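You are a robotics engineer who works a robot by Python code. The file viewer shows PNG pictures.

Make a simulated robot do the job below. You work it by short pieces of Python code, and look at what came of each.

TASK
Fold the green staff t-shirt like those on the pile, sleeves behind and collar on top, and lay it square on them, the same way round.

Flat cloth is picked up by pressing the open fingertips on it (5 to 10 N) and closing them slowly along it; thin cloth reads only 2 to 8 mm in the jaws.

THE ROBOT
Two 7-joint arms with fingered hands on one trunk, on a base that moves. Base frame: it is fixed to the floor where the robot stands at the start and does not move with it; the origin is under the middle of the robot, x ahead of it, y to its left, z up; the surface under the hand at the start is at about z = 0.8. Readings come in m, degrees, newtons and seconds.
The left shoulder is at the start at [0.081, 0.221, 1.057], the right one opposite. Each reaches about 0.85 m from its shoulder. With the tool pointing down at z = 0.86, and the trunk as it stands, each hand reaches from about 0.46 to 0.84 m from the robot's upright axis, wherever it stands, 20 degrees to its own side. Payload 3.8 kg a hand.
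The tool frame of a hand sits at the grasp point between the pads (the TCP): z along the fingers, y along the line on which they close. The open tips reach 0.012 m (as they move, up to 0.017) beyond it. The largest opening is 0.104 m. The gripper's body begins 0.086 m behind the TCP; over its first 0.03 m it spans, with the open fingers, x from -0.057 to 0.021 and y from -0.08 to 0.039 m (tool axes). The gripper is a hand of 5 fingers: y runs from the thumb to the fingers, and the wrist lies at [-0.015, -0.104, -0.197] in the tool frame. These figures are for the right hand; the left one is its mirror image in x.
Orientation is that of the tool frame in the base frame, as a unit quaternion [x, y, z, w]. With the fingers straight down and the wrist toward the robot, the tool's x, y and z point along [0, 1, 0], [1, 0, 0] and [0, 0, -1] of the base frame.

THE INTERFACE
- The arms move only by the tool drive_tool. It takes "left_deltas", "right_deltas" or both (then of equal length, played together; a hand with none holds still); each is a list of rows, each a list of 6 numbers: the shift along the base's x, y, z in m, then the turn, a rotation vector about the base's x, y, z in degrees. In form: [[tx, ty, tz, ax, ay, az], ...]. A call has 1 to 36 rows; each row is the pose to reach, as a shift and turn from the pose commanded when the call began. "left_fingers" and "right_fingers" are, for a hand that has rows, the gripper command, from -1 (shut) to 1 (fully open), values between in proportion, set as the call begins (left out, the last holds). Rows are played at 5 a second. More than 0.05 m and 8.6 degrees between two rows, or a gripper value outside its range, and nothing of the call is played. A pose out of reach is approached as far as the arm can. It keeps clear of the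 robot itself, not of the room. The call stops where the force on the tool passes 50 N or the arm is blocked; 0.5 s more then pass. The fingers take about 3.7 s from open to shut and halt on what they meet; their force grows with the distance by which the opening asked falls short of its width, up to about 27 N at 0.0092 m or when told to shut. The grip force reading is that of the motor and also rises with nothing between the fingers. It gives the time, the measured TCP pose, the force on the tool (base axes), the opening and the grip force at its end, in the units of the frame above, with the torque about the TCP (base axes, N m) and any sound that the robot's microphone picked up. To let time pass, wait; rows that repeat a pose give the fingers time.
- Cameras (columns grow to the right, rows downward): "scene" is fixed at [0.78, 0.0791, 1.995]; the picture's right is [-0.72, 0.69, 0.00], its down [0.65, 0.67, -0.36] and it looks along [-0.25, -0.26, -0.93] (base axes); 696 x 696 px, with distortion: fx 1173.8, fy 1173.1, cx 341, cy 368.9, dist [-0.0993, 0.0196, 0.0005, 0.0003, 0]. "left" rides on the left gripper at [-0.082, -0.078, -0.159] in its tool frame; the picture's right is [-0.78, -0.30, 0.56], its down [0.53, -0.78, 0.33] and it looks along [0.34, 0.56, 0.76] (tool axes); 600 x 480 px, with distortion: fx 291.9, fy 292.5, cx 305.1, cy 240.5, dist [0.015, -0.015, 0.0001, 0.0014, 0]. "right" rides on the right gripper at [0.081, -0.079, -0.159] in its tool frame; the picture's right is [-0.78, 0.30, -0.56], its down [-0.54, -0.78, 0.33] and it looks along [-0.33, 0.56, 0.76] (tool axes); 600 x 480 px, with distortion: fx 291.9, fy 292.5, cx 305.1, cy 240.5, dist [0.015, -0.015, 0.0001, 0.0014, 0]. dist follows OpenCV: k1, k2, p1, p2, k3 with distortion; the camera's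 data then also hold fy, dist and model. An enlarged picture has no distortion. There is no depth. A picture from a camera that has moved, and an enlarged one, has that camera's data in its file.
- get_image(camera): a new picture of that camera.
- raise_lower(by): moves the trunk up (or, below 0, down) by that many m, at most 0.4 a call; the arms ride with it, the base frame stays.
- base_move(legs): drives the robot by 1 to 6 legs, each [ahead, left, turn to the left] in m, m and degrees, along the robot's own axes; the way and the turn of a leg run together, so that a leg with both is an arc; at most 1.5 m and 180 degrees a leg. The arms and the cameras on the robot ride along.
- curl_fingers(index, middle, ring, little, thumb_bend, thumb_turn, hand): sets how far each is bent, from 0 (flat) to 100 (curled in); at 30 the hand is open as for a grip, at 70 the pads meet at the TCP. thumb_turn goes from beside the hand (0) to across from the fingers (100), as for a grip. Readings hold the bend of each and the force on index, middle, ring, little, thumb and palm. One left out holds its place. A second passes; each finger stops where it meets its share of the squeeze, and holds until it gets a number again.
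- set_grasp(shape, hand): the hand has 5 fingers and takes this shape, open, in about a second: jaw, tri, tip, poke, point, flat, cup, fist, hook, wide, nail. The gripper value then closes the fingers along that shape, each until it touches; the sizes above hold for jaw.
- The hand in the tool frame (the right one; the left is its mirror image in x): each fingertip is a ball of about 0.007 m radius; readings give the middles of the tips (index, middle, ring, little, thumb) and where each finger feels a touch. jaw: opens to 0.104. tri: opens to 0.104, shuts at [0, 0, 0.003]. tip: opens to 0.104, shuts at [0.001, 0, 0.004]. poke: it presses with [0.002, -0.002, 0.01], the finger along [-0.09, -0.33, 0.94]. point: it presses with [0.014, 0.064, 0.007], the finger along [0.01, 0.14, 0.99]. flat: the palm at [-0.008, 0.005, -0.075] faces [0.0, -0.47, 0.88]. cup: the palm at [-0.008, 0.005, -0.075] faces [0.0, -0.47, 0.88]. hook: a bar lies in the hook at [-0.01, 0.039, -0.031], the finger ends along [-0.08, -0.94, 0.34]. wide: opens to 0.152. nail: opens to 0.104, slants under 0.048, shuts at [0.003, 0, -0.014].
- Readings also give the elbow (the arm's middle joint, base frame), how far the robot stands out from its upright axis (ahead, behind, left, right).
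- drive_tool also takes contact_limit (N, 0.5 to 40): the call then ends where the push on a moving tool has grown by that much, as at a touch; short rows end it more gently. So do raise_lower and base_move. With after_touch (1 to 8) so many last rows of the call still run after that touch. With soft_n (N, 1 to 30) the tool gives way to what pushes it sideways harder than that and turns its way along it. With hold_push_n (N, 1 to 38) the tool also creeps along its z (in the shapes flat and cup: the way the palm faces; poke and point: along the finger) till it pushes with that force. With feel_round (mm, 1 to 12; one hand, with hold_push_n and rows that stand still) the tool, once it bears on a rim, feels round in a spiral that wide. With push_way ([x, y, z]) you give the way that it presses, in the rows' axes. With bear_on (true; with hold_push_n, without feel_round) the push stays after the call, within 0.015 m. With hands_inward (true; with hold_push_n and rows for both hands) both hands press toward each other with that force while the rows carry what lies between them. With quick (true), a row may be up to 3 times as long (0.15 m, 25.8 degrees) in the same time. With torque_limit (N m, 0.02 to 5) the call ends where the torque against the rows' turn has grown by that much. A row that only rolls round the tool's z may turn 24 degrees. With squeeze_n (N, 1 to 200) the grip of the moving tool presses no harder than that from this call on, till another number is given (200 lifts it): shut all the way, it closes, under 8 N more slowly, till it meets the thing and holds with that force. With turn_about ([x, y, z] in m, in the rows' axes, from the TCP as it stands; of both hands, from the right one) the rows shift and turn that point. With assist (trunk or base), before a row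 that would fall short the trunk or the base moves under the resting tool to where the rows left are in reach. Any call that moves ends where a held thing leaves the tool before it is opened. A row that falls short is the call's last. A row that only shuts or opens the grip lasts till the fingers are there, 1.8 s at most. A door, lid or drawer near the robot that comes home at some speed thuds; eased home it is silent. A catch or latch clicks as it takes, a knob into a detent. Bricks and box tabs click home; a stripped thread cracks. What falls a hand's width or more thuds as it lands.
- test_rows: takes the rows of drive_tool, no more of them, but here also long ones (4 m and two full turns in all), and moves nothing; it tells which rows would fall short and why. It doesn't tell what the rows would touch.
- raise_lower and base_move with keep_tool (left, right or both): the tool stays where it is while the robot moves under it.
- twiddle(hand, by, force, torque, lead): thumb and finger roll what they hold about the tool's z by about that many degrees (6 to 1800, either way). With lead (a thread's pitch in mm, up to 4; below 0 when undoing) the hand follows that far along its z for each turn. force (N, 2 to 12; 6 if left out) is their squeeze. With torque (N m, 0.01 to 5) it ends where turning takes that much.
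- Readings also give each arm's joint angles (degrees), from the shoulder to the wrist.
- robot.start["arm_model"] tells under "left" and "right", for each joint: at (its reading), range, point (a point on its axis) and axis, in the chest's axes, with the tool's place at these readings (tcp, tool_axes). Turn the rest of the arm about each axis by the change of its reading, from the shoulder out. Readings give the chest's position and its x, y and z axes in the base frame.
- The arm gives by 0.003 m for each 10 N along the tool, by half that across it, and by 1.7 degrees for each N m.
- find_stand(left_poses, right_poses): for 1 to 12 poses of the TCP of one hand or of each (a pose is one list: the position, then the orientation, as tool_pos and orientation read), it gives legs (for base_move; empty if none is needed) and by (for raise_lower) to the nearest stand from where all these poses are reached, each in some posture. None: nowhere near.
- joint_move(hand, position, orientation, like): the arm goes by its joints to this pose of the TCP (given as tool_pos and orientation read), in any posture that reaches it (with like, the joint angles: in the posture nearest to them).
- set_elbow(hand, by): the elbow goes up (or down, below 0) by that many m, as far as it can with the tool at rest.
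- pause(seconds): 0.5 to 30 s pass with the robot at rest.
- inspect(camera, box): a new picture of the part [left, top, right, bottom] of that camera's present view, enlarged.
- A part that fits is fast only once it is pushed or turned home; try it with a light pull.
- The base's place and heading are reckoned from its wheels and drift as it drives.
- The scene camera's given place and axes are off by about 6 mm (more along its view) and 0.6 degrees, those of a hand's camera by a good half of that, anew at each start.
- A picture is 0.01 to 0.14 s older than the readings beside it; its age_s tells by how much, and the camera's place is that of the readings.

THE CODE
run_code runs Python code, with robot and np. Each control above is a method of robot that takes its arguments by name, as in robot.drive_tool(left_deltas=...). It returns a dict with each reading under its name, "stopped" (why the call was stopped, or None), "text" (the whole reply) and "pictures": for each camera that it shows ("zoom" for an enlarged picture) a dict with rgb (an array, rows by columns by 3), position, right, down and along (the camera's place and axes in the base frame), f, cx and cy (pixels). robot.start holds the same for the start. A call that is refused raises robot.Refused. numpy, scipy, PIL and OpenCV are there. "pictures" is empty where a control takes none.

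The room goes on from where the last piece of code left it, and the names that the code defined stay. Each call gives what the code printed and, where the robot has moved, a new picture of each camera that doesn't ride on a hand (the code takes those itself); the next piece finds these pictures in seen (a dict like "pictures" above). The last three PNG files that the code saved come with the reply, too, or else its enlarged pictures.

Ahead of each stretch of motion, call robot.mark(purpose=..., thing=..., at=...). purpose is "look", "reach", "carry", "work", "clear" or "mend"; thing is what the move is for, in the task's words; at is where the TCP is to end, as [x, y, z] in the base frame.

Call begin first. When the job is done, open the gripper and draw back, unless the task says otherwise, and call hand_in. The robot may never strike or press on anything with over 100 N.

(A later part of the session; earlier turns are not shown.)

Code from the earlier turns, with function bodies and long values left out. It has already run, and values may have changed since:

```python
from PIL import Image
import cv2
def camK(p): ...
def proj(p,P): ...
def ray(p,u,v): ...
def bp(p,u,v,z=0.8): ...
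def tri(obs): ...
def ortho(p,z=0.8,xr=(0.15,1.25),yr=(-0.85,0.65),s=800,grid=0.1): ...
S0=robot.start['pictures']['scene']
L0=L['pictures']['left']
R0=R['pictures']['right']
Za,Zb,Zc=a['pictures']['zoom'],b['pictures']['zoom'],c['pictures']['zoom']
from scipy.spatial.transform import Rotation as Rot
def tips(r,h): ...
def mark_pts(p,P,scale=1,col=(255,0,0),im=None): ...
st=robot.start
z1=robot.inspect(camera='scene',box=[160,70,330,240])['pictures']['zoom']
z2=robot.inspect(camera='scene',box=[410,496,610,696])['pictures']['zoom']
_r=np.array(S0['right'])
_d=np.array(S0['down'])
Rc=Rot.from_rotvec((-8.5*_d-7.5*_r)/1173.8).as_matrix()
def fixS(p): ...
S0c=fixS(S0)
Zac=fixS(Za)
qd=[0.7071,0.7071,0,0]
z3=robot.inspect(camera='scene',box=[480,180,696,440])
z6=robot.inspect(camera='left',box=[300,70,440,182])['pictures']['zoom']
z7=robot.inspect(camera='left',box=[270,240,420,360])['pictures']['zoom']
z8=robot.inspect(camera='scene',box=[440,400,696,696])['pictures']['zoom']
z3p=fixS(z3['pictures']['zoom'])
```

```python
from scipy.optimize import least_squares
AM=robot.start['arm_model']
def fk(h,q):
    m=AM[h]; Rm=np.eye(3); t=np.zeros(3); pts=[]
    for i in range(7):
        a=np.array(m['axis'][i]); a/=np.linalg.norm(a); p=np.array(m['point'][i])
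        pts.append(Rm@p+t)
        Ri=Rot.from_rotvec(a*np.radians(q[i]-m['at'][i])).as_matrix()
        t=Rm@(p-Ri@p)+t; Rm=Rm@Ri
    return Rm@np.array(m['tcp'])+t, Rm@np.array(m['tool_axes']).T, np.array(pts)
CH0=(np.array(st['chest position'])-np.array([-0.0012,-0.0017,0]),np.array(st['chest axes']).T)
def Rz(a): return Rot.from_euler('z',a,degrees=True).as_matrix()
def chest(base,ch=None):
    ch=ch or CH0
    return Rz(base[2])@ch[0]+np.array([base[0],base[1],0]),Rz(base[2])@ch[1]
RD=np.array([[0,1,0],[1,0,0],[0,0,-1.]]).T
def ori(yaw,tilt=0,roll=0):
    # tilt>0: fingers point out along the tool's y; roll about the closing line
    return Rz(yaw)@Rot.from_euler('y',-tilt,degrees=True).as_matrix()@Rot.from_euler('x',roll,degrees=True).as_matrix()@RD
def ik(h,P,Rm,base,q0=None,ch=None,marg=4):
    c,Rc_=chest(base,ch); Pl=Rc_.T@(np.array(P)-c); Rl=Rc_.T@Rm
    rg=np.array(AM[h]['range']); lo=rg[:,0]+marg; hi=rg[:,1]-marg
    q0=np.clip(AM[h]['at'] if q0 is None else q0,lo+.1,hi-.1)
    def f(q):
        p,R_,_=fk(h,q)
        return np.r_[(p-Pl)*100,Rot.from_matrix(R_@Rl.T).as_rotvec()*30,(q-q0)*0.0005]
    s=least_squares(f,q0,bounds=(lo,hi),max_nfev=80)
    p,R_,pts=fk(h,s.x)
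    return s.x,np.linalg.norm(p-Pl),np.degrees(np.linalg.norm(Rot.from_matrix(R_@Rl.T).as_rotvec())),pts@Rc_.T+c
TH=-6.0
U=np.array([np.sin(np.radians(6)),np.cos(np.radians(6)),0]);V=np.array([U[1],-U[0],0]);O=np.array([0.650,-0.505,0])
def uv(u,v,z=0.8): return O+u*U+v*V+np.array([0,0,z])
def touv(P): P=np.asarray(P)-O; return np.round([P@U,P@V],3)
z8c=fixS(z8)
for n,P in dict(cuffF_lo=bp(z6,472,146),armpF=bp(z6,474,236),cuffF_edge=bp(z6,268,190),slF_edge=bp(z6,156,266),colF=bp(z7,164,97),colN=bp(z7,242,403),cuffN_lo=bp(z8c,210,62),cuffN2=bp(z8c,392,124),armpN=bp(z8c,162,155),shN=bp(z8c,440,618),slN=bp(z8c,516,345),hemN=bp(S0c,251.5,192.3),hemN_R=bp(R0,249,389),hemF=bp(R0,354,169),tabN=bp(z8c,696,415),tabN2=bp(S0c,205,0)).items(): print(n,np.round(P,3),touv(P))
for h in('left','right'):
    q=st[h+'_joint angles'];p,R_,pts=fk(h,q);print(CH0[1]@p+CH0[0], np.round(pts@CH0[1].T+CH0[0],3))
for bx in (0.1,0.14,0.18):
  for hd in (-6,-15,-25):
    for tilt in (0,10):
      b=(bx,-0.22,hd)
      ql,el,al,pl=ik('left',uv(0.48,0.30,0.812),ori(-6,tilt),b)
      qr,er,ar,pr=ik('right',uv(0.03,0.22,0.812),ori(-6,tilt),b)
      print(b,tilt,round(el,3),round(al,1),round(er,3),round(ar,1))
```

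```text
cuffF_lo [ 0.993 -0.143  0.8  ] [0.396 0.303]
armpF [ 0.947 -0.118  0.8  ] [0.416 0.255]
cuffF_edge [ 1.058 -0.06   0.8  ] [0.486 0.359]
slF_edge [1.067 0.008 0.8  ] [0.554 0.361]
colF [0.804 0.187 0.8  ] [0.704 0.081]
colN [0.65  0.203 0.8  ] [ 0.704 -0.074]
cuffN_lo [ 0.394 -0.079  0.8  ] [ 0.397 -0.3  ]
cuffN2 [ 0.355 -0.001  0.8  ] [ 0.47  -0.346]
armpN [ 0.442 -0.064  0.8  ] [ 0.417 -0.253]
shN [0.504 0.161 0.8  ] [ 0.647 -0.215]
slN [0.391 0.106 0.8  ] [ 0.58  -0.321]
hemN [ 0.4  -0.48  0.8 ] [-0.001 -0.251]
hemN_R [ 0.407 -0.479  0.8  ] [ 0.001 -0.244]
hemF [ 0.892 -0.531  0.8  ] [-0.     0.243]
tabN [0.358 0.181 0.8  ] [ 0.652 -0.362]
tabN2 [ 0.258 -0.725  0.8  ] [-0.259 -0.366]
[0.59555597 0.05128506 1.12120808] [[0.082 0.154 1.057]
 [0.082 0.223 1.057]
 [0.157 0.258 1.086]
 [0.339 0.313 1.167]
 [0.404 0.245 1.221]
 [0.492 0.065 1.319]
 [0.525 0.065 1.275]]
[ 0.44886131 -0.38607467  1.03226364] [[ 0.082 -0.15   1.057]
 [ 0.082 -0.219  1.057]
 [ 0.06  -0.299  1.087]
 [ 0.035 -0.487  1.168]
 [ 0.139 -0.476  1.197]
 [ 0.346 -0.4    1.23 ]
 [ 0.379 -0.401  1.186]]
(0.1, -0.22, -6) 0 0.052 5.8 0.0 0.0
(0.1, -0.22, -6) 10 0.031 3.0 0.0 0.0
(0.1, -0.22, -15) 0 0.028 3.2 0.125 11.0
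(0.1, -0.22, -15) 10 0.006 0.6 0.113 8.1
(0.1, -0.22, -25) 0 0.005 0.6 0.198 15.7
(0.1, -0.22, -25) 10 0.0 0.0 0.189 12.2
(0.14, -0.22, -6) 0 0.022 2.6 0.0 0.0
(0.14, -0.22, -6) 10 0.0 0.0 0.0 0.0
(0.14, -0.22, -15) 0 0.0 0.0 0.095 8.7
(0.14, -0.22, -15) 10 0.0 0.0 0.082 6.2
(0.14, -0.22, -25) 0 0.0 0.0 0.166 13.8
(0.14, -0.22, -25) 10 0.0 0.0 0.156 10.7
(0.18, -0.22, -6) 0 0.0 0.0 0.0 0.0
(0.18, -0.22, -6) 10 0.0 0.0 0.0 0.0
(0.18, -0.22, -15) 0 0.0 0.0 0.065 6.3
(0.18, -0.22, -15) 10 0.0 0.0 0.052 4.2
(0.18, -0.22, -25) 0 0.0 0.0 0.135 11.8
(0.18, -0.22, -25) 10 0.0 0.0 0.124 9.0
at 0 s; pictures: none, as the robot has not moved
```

```python
rng=np.random.default_rng(0)
def ikm(h,P,Rm,base,q0=None,ch=None,n=6):
    best=ik(h,P,Rm,base,q0,ch)
    rg=np.array(AM[h]['range'])
    for i in range(n):
        if best[1]<0.001 and best[2]<0.3: break
        r=ik(h,P,Rm,base,[AM['left']['at'],AM['right']['at']][i] if i<2 else rng.uniform(rg[:,0]*.7,rg[:,1]*.7),ch)
        if r[1]+r[2]*0.005<best[1]+best[2]*0.005-1e-4: best=r
    return best
for bx in (0.12,0.15):
  for by in (-0.2,-0.26):
    for hd in (-6,-15,-22):
      b=(bx,by,hd)
      ql,el,al,pl=ikm('left',uv(0.48,0.30,0.812),ori(-6),b)
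      qr,er,ar,pr=ikm('right',uv(0.03,0.22,0.812),ori(-6),b)
      print(b,round(el,3),round(al,1),np.round(ql),round(er,3),round(ar,1),np.round(qr))
```

```text
(0.12, -0.2, -6) 0.038 4.3 [ 97.   7. -68.  11.  65. -46.   4.] 0.0 0.0 [ 88.  23. -61.  46.  51. -60.  21.]
(0.12, -0.2, -15) 0.013 1.6 [ 97.  18. -66.  11.  66. -49.   2.] 0.005 0.6 [ 98.  -3. -74.  11.  69. -50.   6.]
(0.12, -0.2, -22) 0.0 0.0 [ 97.  34. -76.  25.  74. -51.   8.] 0.025 2.9 [ 98. -10. -76.  11.  70. -47.   7.]
(0.12, -0.26, -6) 0.036 4.2 [ 97.  12. -68.  11.  70. -46.  -2.] 0.0 0.0 [ 88.  19. -63.  49.  47. -62.  28.]
(0.12, -0.26, -15) 0.014 1.6 [ 97.  23. -60.  11.  66. -49.  -5.] 0.002 0.2 [ 99.  -8. -77.  11.  68. -50.  13.]
(0.12, -0.26, -22) 0.0 0.0 [ 96.  37. -73.  21.  78. -51.  -2.] 0.023 2.6 [ 98. -16. -74.  11.  63. -48.  14.]
(0.15, -0.2, -6) 0.016 1.8 [ 98.   7. -74.  11.  71. -48.   4.] 0.0 0.0 [ 84.  30. -59.  61.  48. -64.  26.]
(0.15, -0.2, -15) 0.0 0.0 [ 97.  30. -79.  33.  71. -52.  15.] 0.0 0.0 [ 97.  14. -83.  42.  67. -54.  24.]
(0.15, -0.2, -22) 0.0 0.0 [ 96.  47. -82.  49.  71. -53.  23.] 0.004 0.4 [ 98. -10. -74.  11.  68. -50.   6.]
(0.15, -0.26, -6) 0.015 1.7 [ 98.  13. -68.  11.  70. -49.  -3.] 0.0 0.0 [ 98.  29. -87.  63.  61. -58.  41.]
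(0.15, -0.26, -15) 0.0 0.0 [ 96.  35. -77.  32.  75. -52.   8.] 0.0 0.0 [ 98.  10. -86.  45.  64. -55.  32.]
(0.15, -0.26, -22) 0.0 0.0 [ 94.  52. -80.  48.  75. -51.  15.] 0.001 0.1 [ 99. -16. -79.  11.  68. -50.  13.]
at 0 s; pictures: none, as the robot has not moved
```

```python
z9=fixS(robot.inspect(camera='scene',box=[596,120,696,260])['pictures']['zoom'])
print([np.round(bp(S0c,676,195,z),3).tolist() for z in (0,0.3,0.6,0.75,0.9)])
z10=robot.inspect(camera='scene',box=[336,0,696,360])
for b in ((-0.04,-0.2,-6),(0.0,-0.2,-6),(0.02,-0.22,-6)):
  print(b)
  for h,pts in (('left',[uv(0.525,-0.315,0.812),uv(0.525,-0.14,0.93),uv(0.525,0.02,0.83)]),('right',[uv(0.03,-0.215,0.812),uv(0.03,-0.14,0.86),uv(0.03,-0.08,0.82)])):
    q=AM[h]['at']
    for P in pts:
        q,e,a,pp=ikm(h,P,ori(-6),b,q); print(h,np.round(P,3),round(e,3),round(a,1),np.round(q),np.round(pp[3],2))
```

```text
[[-0.444, -0.282, 0.0], [-0.26, -0.227, 0.3], [-0.076, -0.173, 0.6], [0.016, -0.146, 0.75], [0.108, -0.119, 0.9]]
(-0.04, -0.2, -6)
left [0.392 0.05  0.812] 0.024 2.5 [  26.  -19.   28.  140.   -3. -111.  -35.] [ 0.14 -0.08  0.79]
left [0.566 0.032 0.93 ] 0.0 0.0 [  63.  -18.   27.  110.  -22. -111.  -33.] [ 0.29 -0.09  0.89]
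left [0.725 0.015 0.83 ] 0.0 0.0 [ 73.  -9.  31.  63. -19. -78. -23.] [ 0.32 -0.04  0.93]
right [ 0.439 -0.453  0.812] 0.0 0.0 [-25. 131.  25. 129.  55. -44.  91.] [ 0.15 -0.65  1.2 ]
right [ 0.514 -0.461  0.86 ] 0.0 0.0 [-27. 137.  32. 113.  75. -41.  73.] [ 0.17 -0.63  1.21]
right [ 0.574 -0.467  0.82 ] 0.0 0.0 [-41. 143.  36.  98.  76. -36.  69.] [ 0.22 -0.61  1.18]
(0.0, -0.2, -6)
left [0.392 0.05  0.812] 0.049 6.2 [  6. 143. -22. 140.  38. -12. 101.] [0.18 0.19 1.28]
left [0.566 0.032 0.93 ] 0.0 0.0 [  2. 133.   9. 119.  96. -36.  49.] [0.2  0.21 1.25]
left [0.725 0.015 0.83 ] 0.0 0.0 [-45. 143.  33.  78. 101. -30.  38.] [0.34 0.15 1.16]
right [ 0.439 -0.453  0.812] 0.0 0.0 [ 48.  69. -41. 138.  42. -80.  60.] [ 0.12 -0.7   0.97]
right [ 0.514 -0.461  0.86 ] 0.0 0.0 [ 61.  57. -42. 122.  47. -86.  49.] [ 0.18 -0.67  0.95]
right [ 0.574 -0.467  0.82 ] 0.0 0.0 [ 63.  49. -46. 108.  42. -80.  44.] [ 0.2  -0.65  0.93]
(0.02, -0.22, -6)
left [0.392 0.05  0.812] 0.055 7.2 [ 11. 143. -33. 140.  26.  -6. 108.] [0.18 0.18 1.28]
left [0.566 0.032 0.93 ] 0.0 0.0 [  9. 130.   2. 122.  95. -37.  47.] [0.19 0.21 1.24]
left [0.725 0.015 0.83 ] 0.0 0.0 [-38. 143.  24.  84. 104. -25.  38.] [0.35 0.14 1.18]
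right [ 0.439 -0.453  0.812] 0.008 0.9 [ 25.  42. -17. 140.  27. -98.  41.] [ 0.13 -0.64  0.84]
right [ 0.514 -0.461  0.86 ] 0.0 0.0 [  43.   36.  -20.  127.   30. -102.   36.] [ 0.2  -0.62  0.86]
right [ 0.574 -0.467  0.82 ] 0.0 0.0 [ 46.  33. -24. 113.  27. -93.  32.] [ 0.22 -0.61  0.86]
at 0 s; pictures: 019_zoom.png, 020_zoom.png
```

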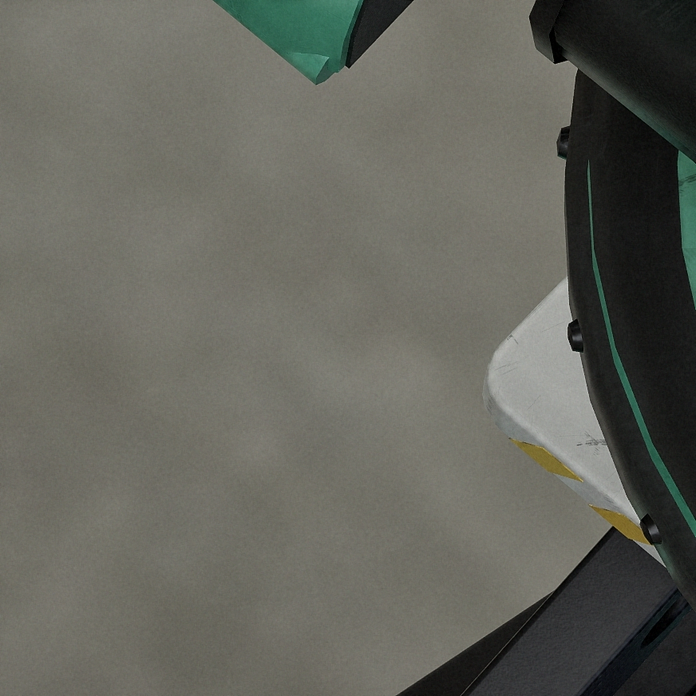

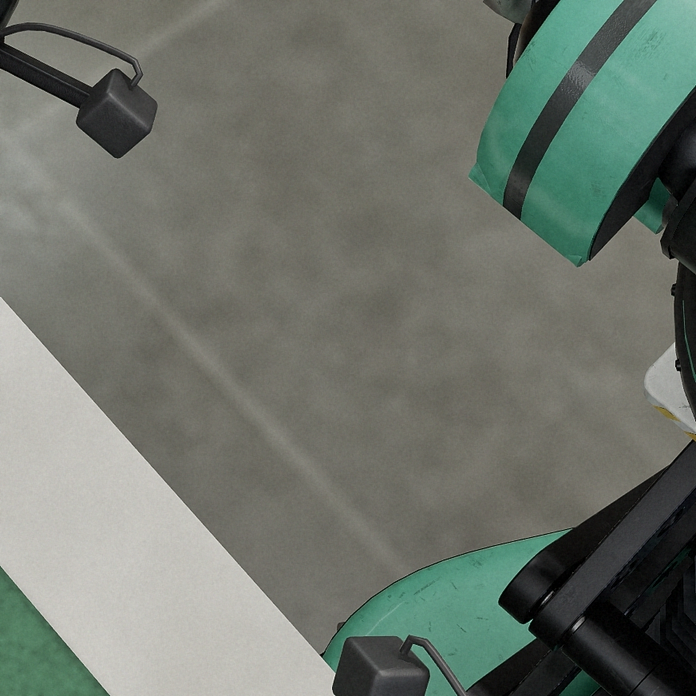

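```python
cur=st
def pose(h,r=None):
    r=r or cur
    return np.array(r[h+'_tool_pos']),Rot.from_quat(r[h+'_orientation']).as_matrix()
def basepose(r=None):
    r=r or cur
    return np.array(r['robot x, y, heading'],float)
def emu(P,Rm,b):
    # pose that, from the present stand, is what (P,Rm) would be from stand b
    b0=basepose(); dR=Rz(b0[2]-b[2])
    return dR@(np.array(P)-np.array([b[0],b[1],0]))+np.array([b0[0],b0[1],0]),dR@Rm
def rows_for(h,poses,b=None,p0=None):
    P0,R0_=p0 if p0 is not None else pose(h); out=[]
    for P,Rm in poses:
        if b is not None: P,Rm=emu(P,Rm,b)
        out.append(list(np.array(P)-P0)+list(Rot.from_matrix(Rm@R0_.T).as_rotvec(degrees=True)))
    return [[float(x) for x in r] for r in out]
def test(Lp=None,Rp=None,b=None):
    kw={}
    if Lp: kw['left_deltas']=rows_for('left',Lp,b)
    if Rp: kw['right_deltas']=rows_for('right',Rp,b)
    t=robot.test_rows(**kw)['text']
    return '\n'.join(l for l in t.split('\n') if 'fingertips' not in l)
Lp=[(uv(0.525,-0.315,0.88),ori(-6)),(uv(0.525,-0.315,0.81),ori(-6)),(uv(0.525,-0.14,0.93),ori(-6)),(uv(0.525,0.03,0.82),ori(-6))]
Rp=[(uv(0.03,-0.215,0.88),ori(-6)),(uv(0.03,-0.215,0.81),ori(-6)),(uv(0.03,-0.14,0.86),ori(-6)),(uv(0.03,-0.07,0.82),ori(-6))]
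for b in ((-0.04,-0.2,-6),(-0.07,-0.2,-6),(-0.07,-0.26,-6),(-0.05,-0.28,0),(-0.09,-0.24,-6),(-0.04,-0.3,-6)):
    print(b,test(Lp,Rp,b))
```

```text
(-0.04, -0.2, -6) left hand would fall short: row 1, 2 (row 1: joint 4 at its end (1 is at the shoulder); short by 0.045 m and 0.0 degrees; another posture of the arm reaches the last pose; with assist the robot looks for a place from which the rows are in reach)
(-0.07, -0.2, -6) every row is in reach
(-0.07, -0.26, -6) every row is in reach
(-0.05, -0.28, 0) every row is in reach
(-0.09, -0.24, -6) every row is in reach
(-0.04, -0.3, -6) every row is in reach
at 0 s; pictures: scene
```

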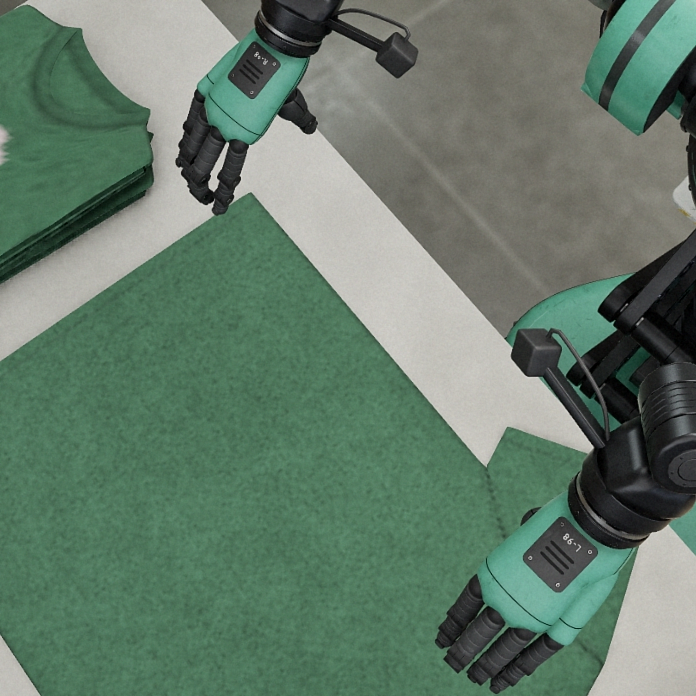

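```python
def show(r,keys=('tool_pos','contact_force','finger_gap','grasp_force','finger forces','joint angles','elbow')):
    global cur
    cur=r
    print('t',r['clock'],'stopped',r['stopped'],'base',r['robot x, y, heading'],'chest',r['chest position'])
    for h in('left','right'):
        print(h,{k:np.round(r[h+'_'+k],4).tolist() for k in keys})
        print('   uv',touv(r[h+'_tool_pos']))
def leg_to(b):
    b0=basepose(); d=Rz(-b0[2])@np.array([b[0]-b0[0],b[1]-b0[1],0]); a=b[2]-b0[2]
    return [float(d[0]),float(d[1]),float(a)]
robot.mark(purpose='reach',thing='near side of the green t-shirt',at=uv(0.525,-0.315,0.812).tolist())
r=robot.base_move(legs=[[-0.058,-0.243,-6]]); show(r); print(r['text'])
def pic(c): 
    p=robot.get_image(camera=c)['pictures'][c]
    return fixS(p) if c=='scene' else p
L1,R1,S1=pic('left'),pic('right'),pic('scene')
Image.fromarray(R1['rgb']).resize((1200,960),Image.LANCZOS).save('right.png')
Image.fromarray(L1['rgb']).resize((1200,960),Image.LANCZOS).save('left.png')
```

```text
t 2.5 stopped None base [-0.0715, -0.2408, -5.7] chest [-0.0297, -0.2439, 1.0664]
left {'tool_pos': [0.5246, -0.251, 1.1209], 'contact_force': [-0.1, -0.2, -0.1], 'finger_gap': 0.1037, 'grasp_force': 0.1, 'finger forces': [0.0, 0.1, 0.0, 0.1, 0.1, 0.0], 'joint angles': [126.0, 23.6, -74.4, 80.5, 74.6, -97.0, 54.4], 'elbow': [0.296, 0.0371, 1.1662]}
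   uv [ 0.24  -0.151]
right {'tool_pos': [0.3342, -0.6711, 1.0314], 'contact_force': [0.0, -0.1, 0.1], 'finger_gap': 0.1037, 'grasp_force': 0.0, 'finger forces': [0.1, 0.0, 0.1, 0.1, 0.0, 0.0], 'joint angles': [51.3, 115.4, -16.7, 119.7, 105.5, -64.4, 22.6], 'elbow': [-0.088, -0.7279, 1.168]}
   uv [-0.198 -0.297]
clock: 2.5
left_tool_pos: [0.5246, -0.251, 1.1209]
left_orientation: [0.74, 0.672, -0.002, -0.003]
left_contact_force: [-0.1, -0.2, -0.1]
left_torque: [0.02, -0.03, 0.01]
left_finger_gap: 0.1037
left_grasp_force: 0.1
left_shape: jaw
left_bend: [30.0, 30.0, 30.0, 30.0, 30.0, 97.0]
left_finger forces: [0.0, 0.1, 0.0, 0.1, 0.1, 0.0]
left_fingertips: [[-0.0058, 0.058, 0.0029], [0.0107, 0.0597, 0.0041], [0.0279, 0.0609, 0.0004], [0.0435, 0.0568, -0.019], [0.0002, -0.0589, 0.0016]]
left_joint angles: [126.0, 23.6, -74.4, 80.5, 74.6, -97.0, 54.4]
left_elbow: [0.296, 0.0371, 1.1662]
right_tool_pos: [0.3342, -0.6711, 1.0314]
right_orientation: [0.744, 0.668, -0.003, -0.003]
right_contact_force: [0.0, -0.1, 0.1]
right_torque: [0.02, 0.01, 0.0]
right_finger_gap: 0.1037
right_grasp_force: 0.0
right_shape: jaw
right_bend: [30.0, 30.0, 30.0, 30.0, 30.0, 97.0]
right_finger forces: [0.1, 0.0, 0.1, 0.1, 0.0, 0.0]
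right_fingertips: [[0.0054, 0.0574, 0.003], [-0.0113, 0.0595, 0.0044], [-0.0281, 0.0592, 0.0004], [-0.0436, 0.0569, -0.0189], [0.0, -0.0597, 0.0027]]
right_joint angles: [51.3, 115.4, -16.7, 119.7, 105.5, -64.4, 22.6]
right_elbow: [-0.088, -0.7279, 1.168]
trunk travel left (down, up): [-0.145, 0.311]
robot x, y, heading: [-0.0715, -0.2408, -5.7]
stands out: [0.67, 0.36, 0.38, 0.57]
chest position: [-0.0297, -0.2439, 1.0664]
chest axes: [[0.9632, -0.0982, -0.2502], [0.1017, 0.9948, 0.0009], [0.2488, -0.0263, 0.9682]]
at 3 s; pictures: scene, right.png, left.png
```

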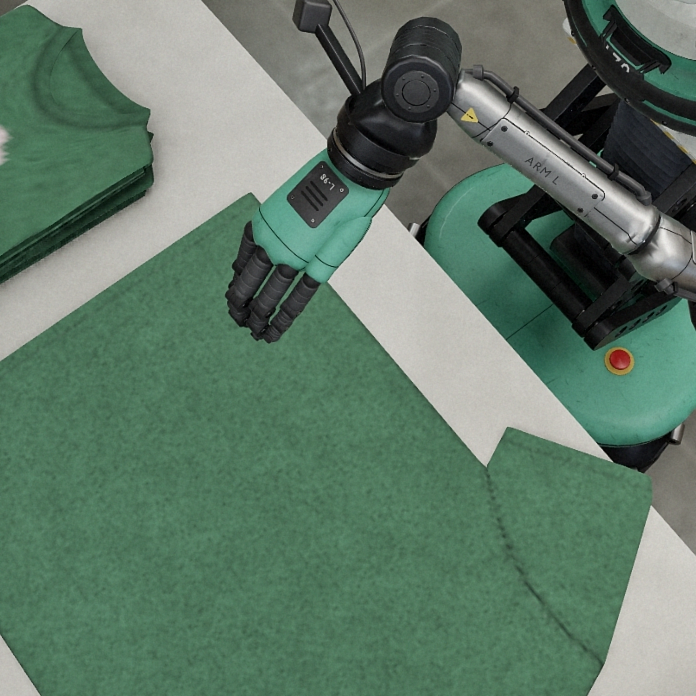

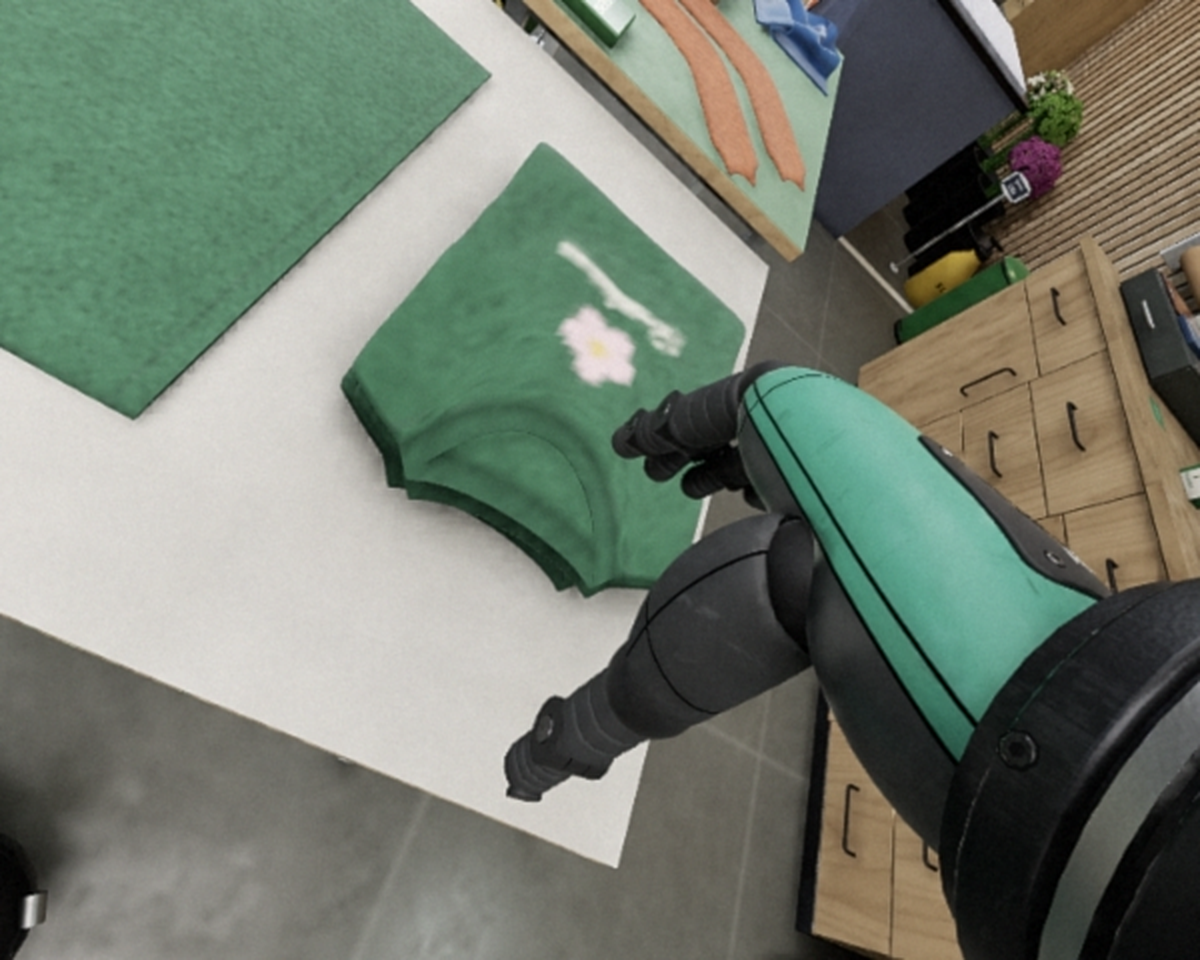

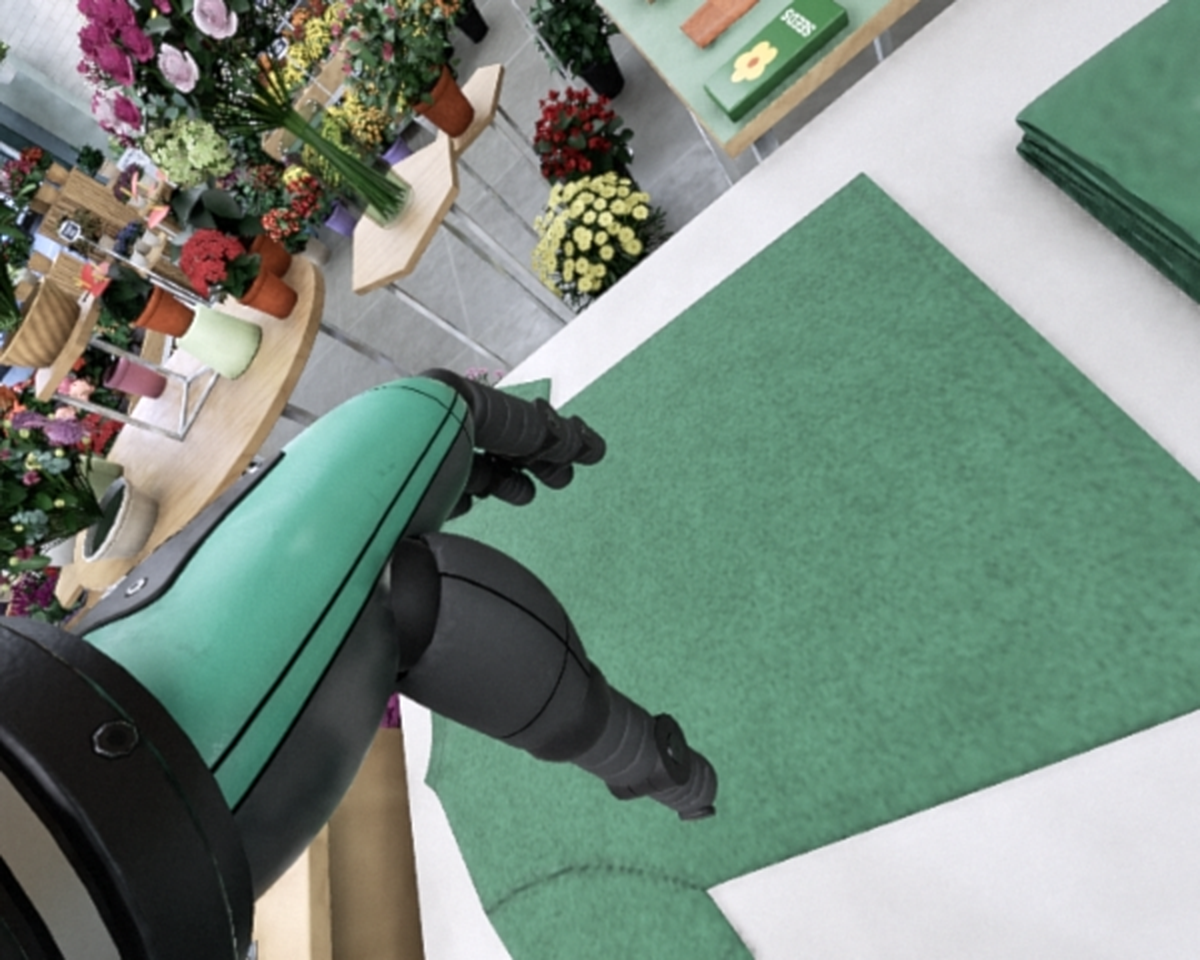

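```python
zr=robot.inspect(camera='right',box=[120,340,230,428])['pictures']['zoom']
print('foot',bp(R1,172,380,0),bp(R1,172,380,0.4),bp(R1,172,380,0.76),R1['position'])
print('tips',tri([(R0,420,454),(R1,293,298)]),tri([(R0,348.5,414),(R1,205,244)]))
print('tips S',tri([(Zac,316,115),(R1,293,298)]),tri([(Zac,581,428),(R1,205,244)]))
print('far-left corner',tri([(L1,508,59),(R1,271,71)]))
print('near-left corner',tri([(Zac,592,622),(R1,175,187)]))
print('hemF',tri([(L1,431.5,86.5),(R1,245.5,37.5),(R0,354,169)]),'hemN',tri([(R1,66.5,209.5),(R0,249,389)]))
Image.fromarray(ortho(R1,z=0.845,xr=(0.2,1.0),yr=(-1.0,-0.4),s=1200,grid=0.05)).save('a.png')
Image.fromarray(ortho(S1,z=0.845,xr=(0.2,1.0),yr=(-1.0,-0.4),s=1200,grid=0.05)).save('b.png')
Image.fromarray(zr['rgb']).save('c.png')
```

```text
foot [ 0.28278691 -0.82439564  0.        ] [ 0.277316   -0.74287208  0.4       ] [ 0.27239217 -0.66950088  0.76      ] [ 0.2665 -0.5817  1.1908]
tips (array([ 0.41109992, -0.77053421,  0.83435033]), [np.float64(0.0034911035124504442), np.float64(0.0034911035124503623)]) (array([ 0.42688781, -0.62752465,  0.82568326]), [np.float64(0.001849605038575476), np.float64(0.0018496050385753149)])
tips S (array([ 0.40809456, -0.77067405,  0.83595579]), [np.float64(0.002635737219645807), np.float64(0.0026357372196455665)]) (array([ 0.42340432, -0.62643003,  0.83719423]), [np.float64(0.00041477626545815725), np.float64(0.0004147762654581218)])
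far-left corner (array([ 0.79330813, -0.60430314,  0.84192439]), [np.float64(0.0011533133359077556), np.float64(0.0011533133359079525)])
near-left corner (array([ 0.46891526, -0.56461302,  0.84998835]), [np.float64(0.00033897057553008275), np.float64(0.0003389705755299396)])
hemF (array([ 0.90291167, -0.53326051,  0.79303551]), [np.float64(0.0020652039731571567), np.float64(0.0012109600219770288), np.float64(0.0019378522967587967)]) hemN (array([ 0.40681992, -0.47881855,  0.79947545]), [np.float64(0.0005480805351299889), np.float64(0.000548080535129917)])
at 3 s; pictures: a.png, b.png, c.png
```

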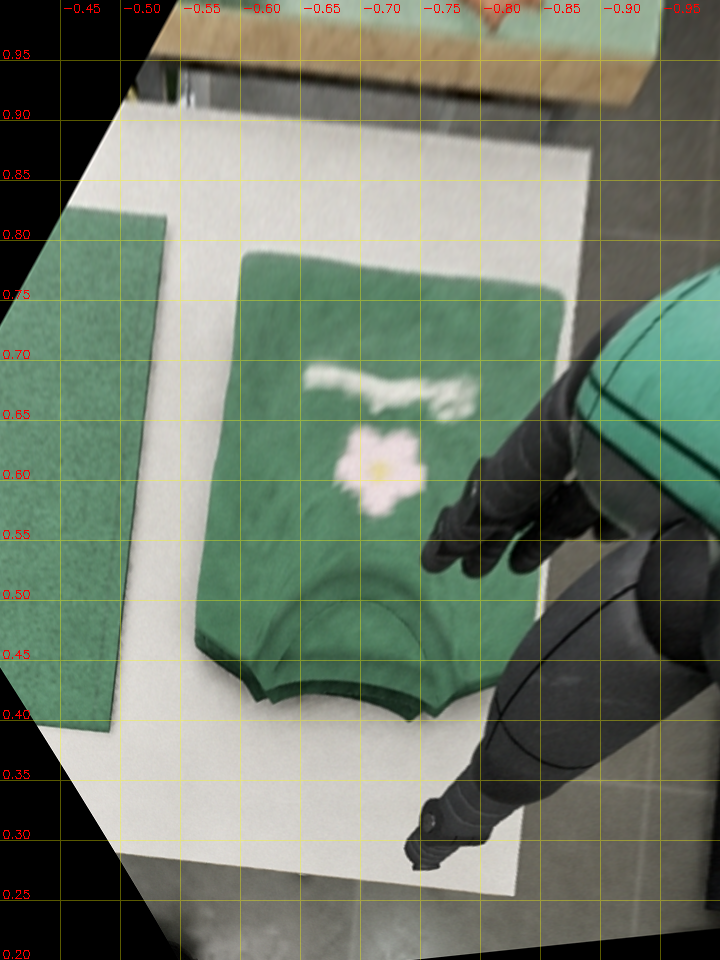

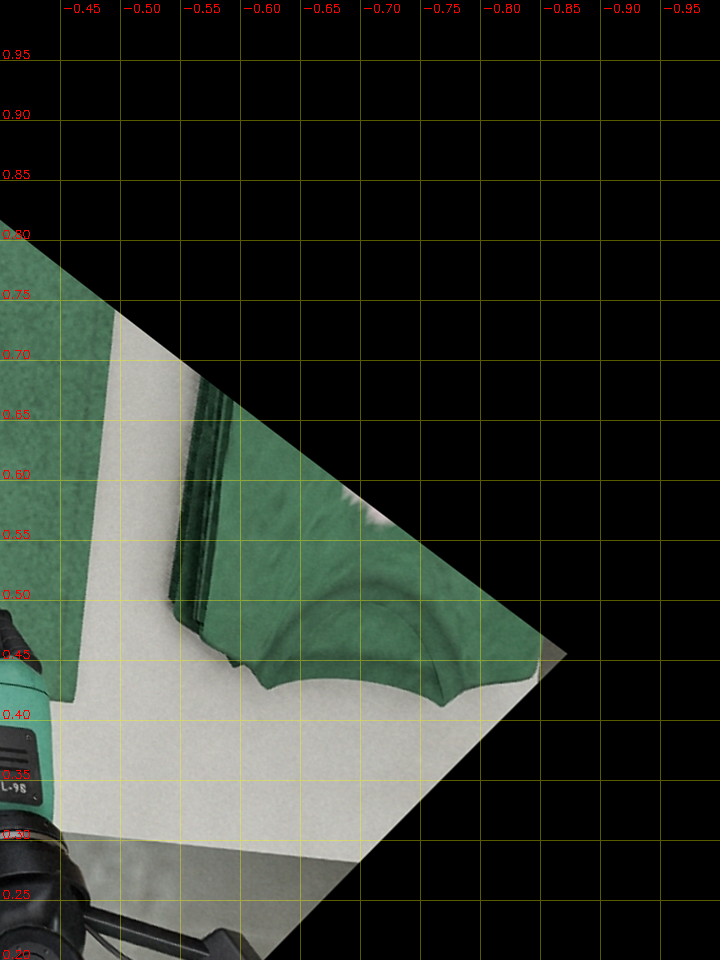

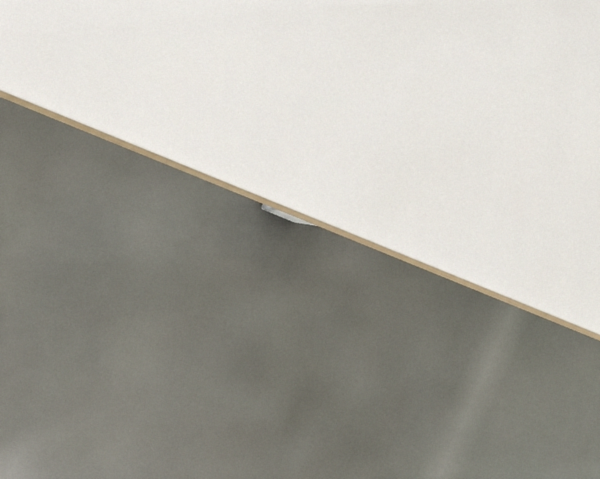

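```python
def orthouv(p,z=0.802,ur=(-0.1,0.8),vr=(-0.45,0.45),s=1000,grid=0.05,pts=None,gain=1.0):
    vs=np.arange(vr[1],vr[0],-1/s); us=np.arange(ur[1],ur[0],-1/s)
    Vv,Uu=np.meshgrid(vs,us,indexing='ij')
    P=O+Uu.reshape(-1,1)*U+Vv.reshape(-1,1)*V+np.array([0,0,z])
    m=proj(p,P).astype(np.float32)
    im=np.ascontiguousarray(cv2.remap(p['rgb'],m[:,0].reshape(Vv.shape),m[:,1].reshape(Vv.shape),cv2.INTER_CUBIC))
    if gain!=1: im=np.clip(im*float(gain),0,255).astype(np.uint8)
    ov=im.copy()
    if grid:
        for v in np.arange(np.ceil(vr[0]/grid)*grid,vr[1],grid):
            r=int(round((vr[1]-v)*s)); cv2.line(ov,(0,r),(im.shape[1],r),(255,255,0),1)
            for a in(im,ov): cv2.putText(a,f'{v:.2f}',(2,r-2),0,0.4,(255,0,0),1)
        for u in np.arange(np.ceil(ur[0]/grid)*grid,ur[1],grid):
            c=int(round((ur[1]-u)*s)); cv2.line(ov,(c,0),(c,im.shape[0]),(255,255,0),1)
            for a in(im,ov): cv2.putText(a,f'{u:.2f}',(c+2,12),0,0.4,(255,0,0),1)
    im=cv2.addWeighted(im,0.78,ov,0.22,0)
    if pts is not None:
        for P in pts:
            u,v=touv(P); cv2.circle(im,(int((ur[1]-u)*s),int((vr[1]-v)*s)),3,(255,0,255),-1)
    return im
def save(n,im): Image.fromarray(im).save(n+'.png')
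save('a',orthouv(S1)); save('b',orthouv(L1))
```

```text
at 3 s; pictures: a.png, b.png
```

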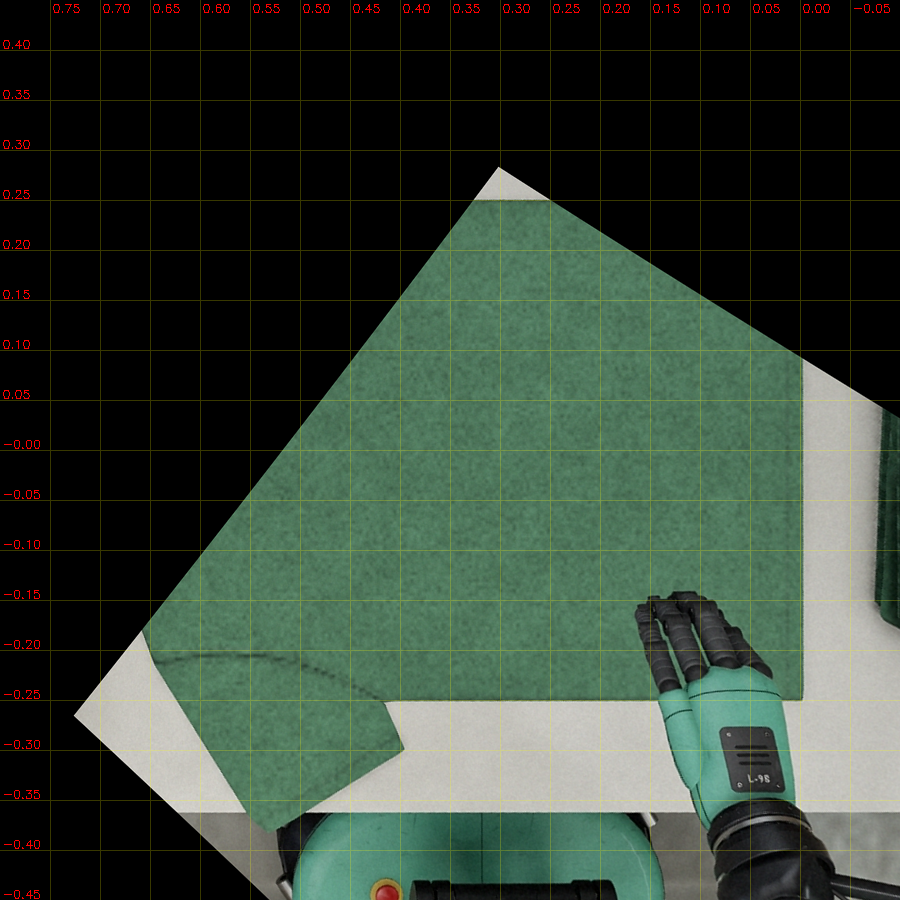

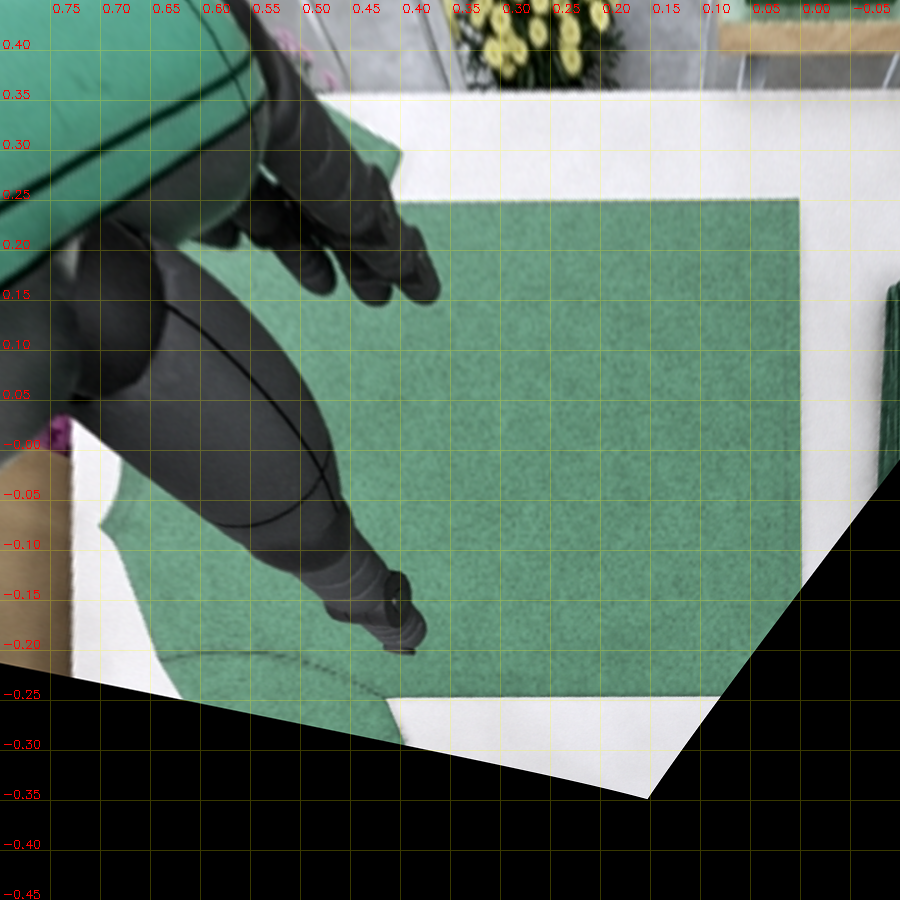

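```python
from scipy.spatial.transform import Slerp
from scipy.interpolate import CubicSpline
CMD={h:pose(h) for h in('left','right')}
def ease(n,k=0.25):
    t=np.linspace(0,1,201); w=np.minimum(1,np.minimum(t,1-t)/k+0.12); s=np.cumsum(w); s=(s-s[0])/(s[-1]-s[0])
    return np.interp(np.arange(1,n+1)/n,t,s)
def path(h,way,Rend,n,start=None):
    P0,R0_=start if start is not None else CMD[h]
    W=np.array([P0]+[np.array(w,float) for w in way])
    d=np.r_[0,np.cumsum(np.sqrt(np.linalg.norm(np.diff(W,axis=0),axis=1))+1e-6)]
    cs=CubicSpline(d,W,bc_type='natural') if len(W)>2 else (lambda t: W[0]+np.outer(t/d[-1],W[1]-W[0]))
    D=cs(np.linspace(0,d[-1],300)); a=np.r_[0,np.cumsum(np.linalg.norm(np.diff(D,axis=0),axis=1)+1e-9)]; a/=a[-1]
    s=ease(n); sl=Slerp([0,1],Rot.from_matrix([R0_,Rend]))
    return [(np.array([np.interp(x,a,D[:,k]) for k in range(3)]),sl(min(1,x)).as_matrix()) for x in s]
def gv(gap): return float(-1+2*gap/0.104)
def drive(Lp=None,Rp=None,lf=None,rf=None,quiet=False,**kw):
    global cur
    for h,pp,f in(('left',Lp,lf),('right',Rp,rf)):
        if pp:
            kw[h+'_deltas']=rows_for(h,pp,p0=CMD[h])
            if f is not None: kw[h+'_fingers']=f
    r=robot.drive_tool(**kw); cur=r
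    for h,pp in(('left',Lp),('right',Rp)):
        if pp:
            if r['stopped'] or 'hold_push_n' in kw or 'contact_limit' in kw or np.linalg.norm(pose(h)[0]-pp[-1][0])>0.006: CMD[h]=pose(h)
            else: CMD[h]=pp[-1]
    if not quiet: show(r)
    ex=[l for l in r['text'].split('\n') if not l.startswith(('left_','right_','clock','trunk','robot x','stands','chest'))]
    if ex: print('  NOTE',ex)
    return r
Lp=path('left',[uv(0.47,-0.30,0.95),uv(0.53,-0.315,0.84)],ori(-6),15)
Rp=path('right',[uv(-0.02,-0.23,0.95),uv(0.035,-0.212,0.84)],ori(-6),15)
print(test(Lp,Rp))
robot.mark(purpose='reach',thing='near sleeve and near hem corner of the green t-shirt',at=uv(0.53,-0.315,0.812).tolist())
r=drive(Lp,Rp,gv(0.046),gv(0.046))
print(r['left_fingertips'],r['right_fingertips'],r['stands out'])
L2,R2=pic('left'),pic('right')
def both(Lx,Rx,n='c',s=1.5):
    save(n,np.hstack([cv2.resize(p['rgb'],None,fx=s,fy=s,interpolation=cv2.INTER_CUBIC) for p in(Lx,Rx)]))
both(L2,R2)
```

```text
every row is in reach
t 6.6 stopped None base [-0.0715, -0.2408, -5.7] chest [-0.0291, -0.2429, 1.0656]
left {'tool_pos': [0.3923, 0.0561, 0.8401], 'contact_force': [0.0, 0.0, 0.0], 'finger_gap': 0.0458, 'grasp_force': 0.1, 'finger forces': [0.0, 0.1, 0.1, 0.0, 0.1, 0.1], 'joint angles': [95.1, 104.3, -85.2, 137.7, 64.6, -55.8, 41.9], 'elbow': [0.0189, 0.2659, 1.065]}
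   uv [ 0.531 -0.315]
right {'tool_pos': [0.4429, -0.4467, 0.8408], 'contact_force': [-0.2, 0.0, 0.0], 'finger_gap': 0.0458, 'grasp_force': 0.1, 'finger forces': [0.0, 0.0, 0.0, 0.0, 0.0, 0.0], 'joint angles': [-32.5, 136.6, 39.4, 122.3, 65.2, -49.3, 86.0], 'elbow': [0.1469, -0.6709, 1.192]}
   uv [ 0.036 -0.212]
  NOTE ["left joints allow a turn about the tool's z of: [210.0, -120.0]", "right joints allow a turn about the tool's z of: [60.0, -30.0]"]
[[-0.0063, 0.03, 0.0039], [0.0113, 0.0301, 0.0043], [0.0272, 0.0314, 0.0005], [0.0416, 0.0329, -0.0116], [0.0, -0.0316, 0.0033]] [[0.006, 0.03, 0.004], [-0.0114, 0.0301, 0.0038], [-0.0272, 0.0311, -0.0002], [-0.0431, 0.0315, -0.0125], [-0.0001, -0.0304, 0.0031]] [0.6, 0.36, 0.58, 0.49]
at 7 s; pictures: scene, c.png
```

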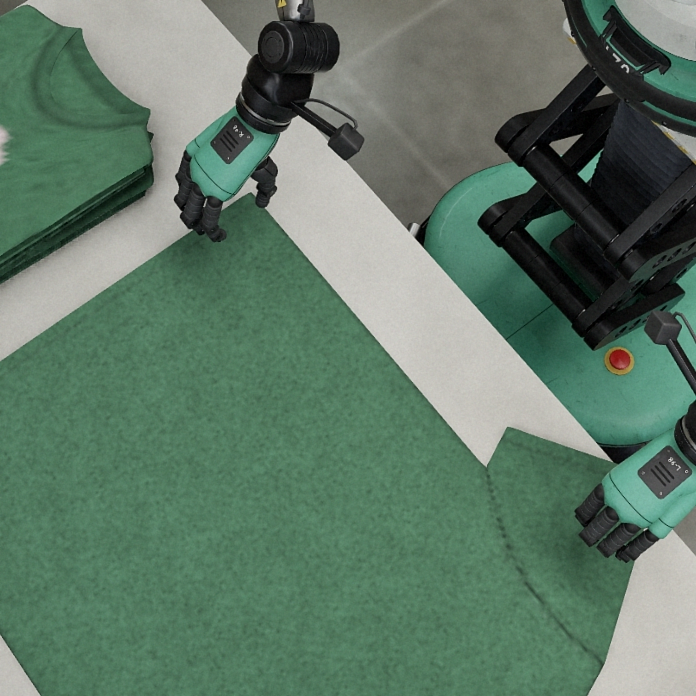

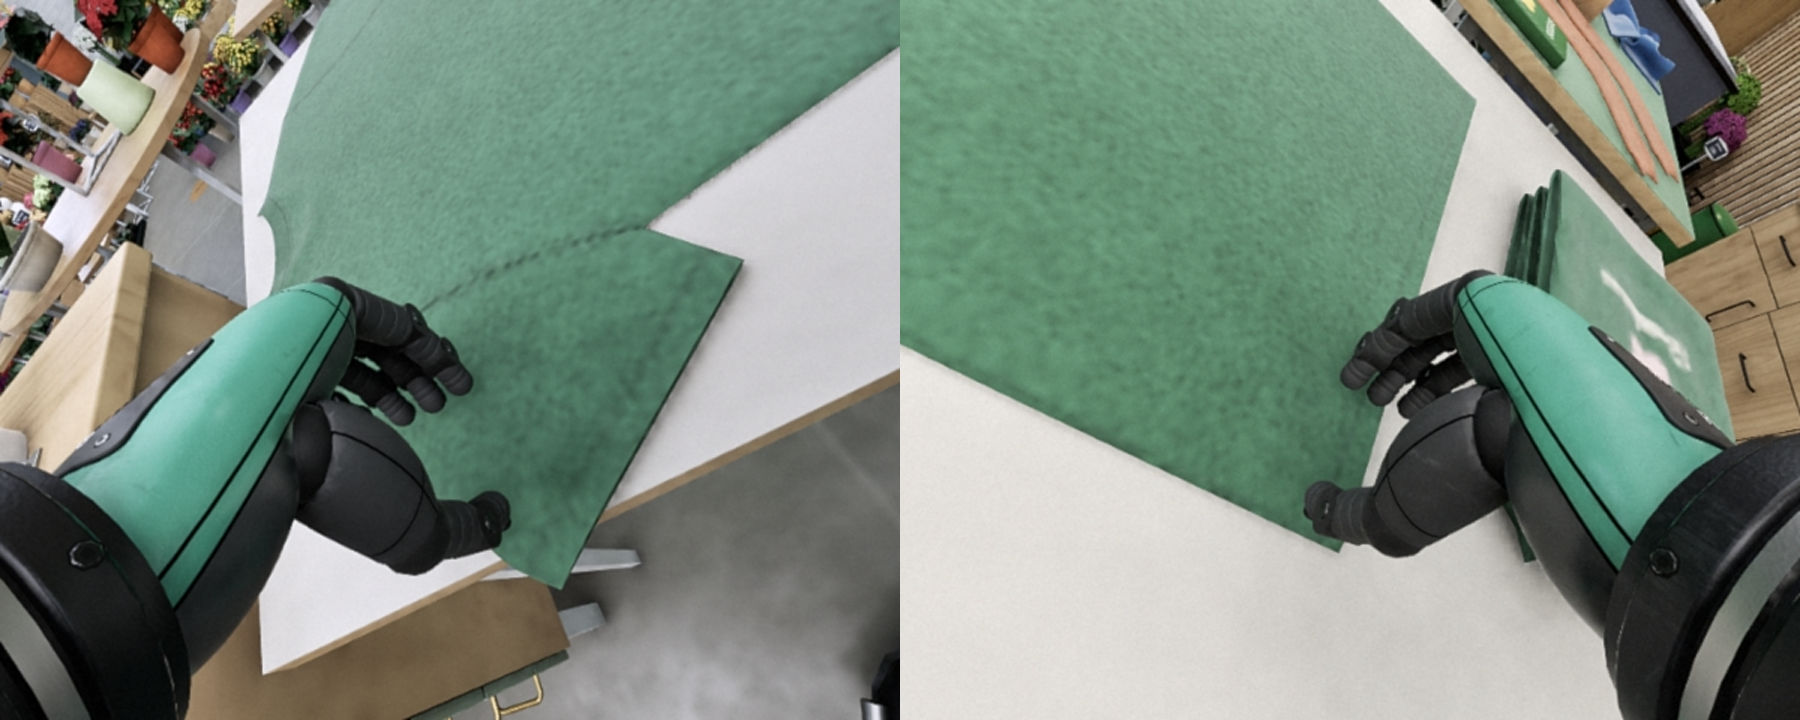

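```python
def still(h,n): return [CMD[h]]*n
def shift(h,d,n,R_=None):
    P,Rm=CMD[h]; return path(h,[P+np.array(d,float)],Rm if R_ is None else R_,n)
r=drive(shift('left',[0,0,-0.019],3),shift('right',[0,0,-0.019],3),quiet=True)
r=drive(still('left',6),still('right',6),hold_push_n=7)
L3,R3=pic('left'),pic('right'); both(L3,R3)
```

```text
NOTE ["left joints allow a turn about the tool's z of: [210.0, -120.0]", "right joints allow a turn about the tool's z of: [60.0, -30.0]"]
t 9.1 stopped None base [-0.0715, -0.2408, -5.7] chest [-0.0305, -0.243, 1.066]
left {'tool_pos': [0.3925, 0.056, 0.8122], 'contact_force': [-0.2, 0.2, 7.1], 'finger_gap': 0.046, 'grasp_force': 0.0, 'finger forces': [0.0, 0.1, 0.0, 0.0, 0.0, 0.0], 'joint angles': [92.0, 103.3, -88.5, 137.0, 58.3, -51.6, 45.1], 'elbow': [0.0239, 0.2659, 1.065]}
   uv [ 0.531 -0.315]
right {'tool_pos': [0.4426, -0.447, 0.8103], 'contact_force': [0.0, -1.0, 7.9], 'finger_gap': 0.0462, 'grasp_force': 0.1, 'finger forces': [0.0, 0.0, 0.0, 0.1, 0.1, 0.0], 'joint angles': [-39.6, 135.6, 41.3, 121.7, 57.5, -50.4, 89.9], 'elbow': [0.1591, -0.676, 1.1679]}
   uv [ 0.036 -0.212]
  NOTE ["left joints allow a turn about the tool's z of: [210.0, -120.0]", "right joints allow a turn about the tool's z of: [60.0, -30.0]"]
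at 9 s; pictures: scene, c.png
```

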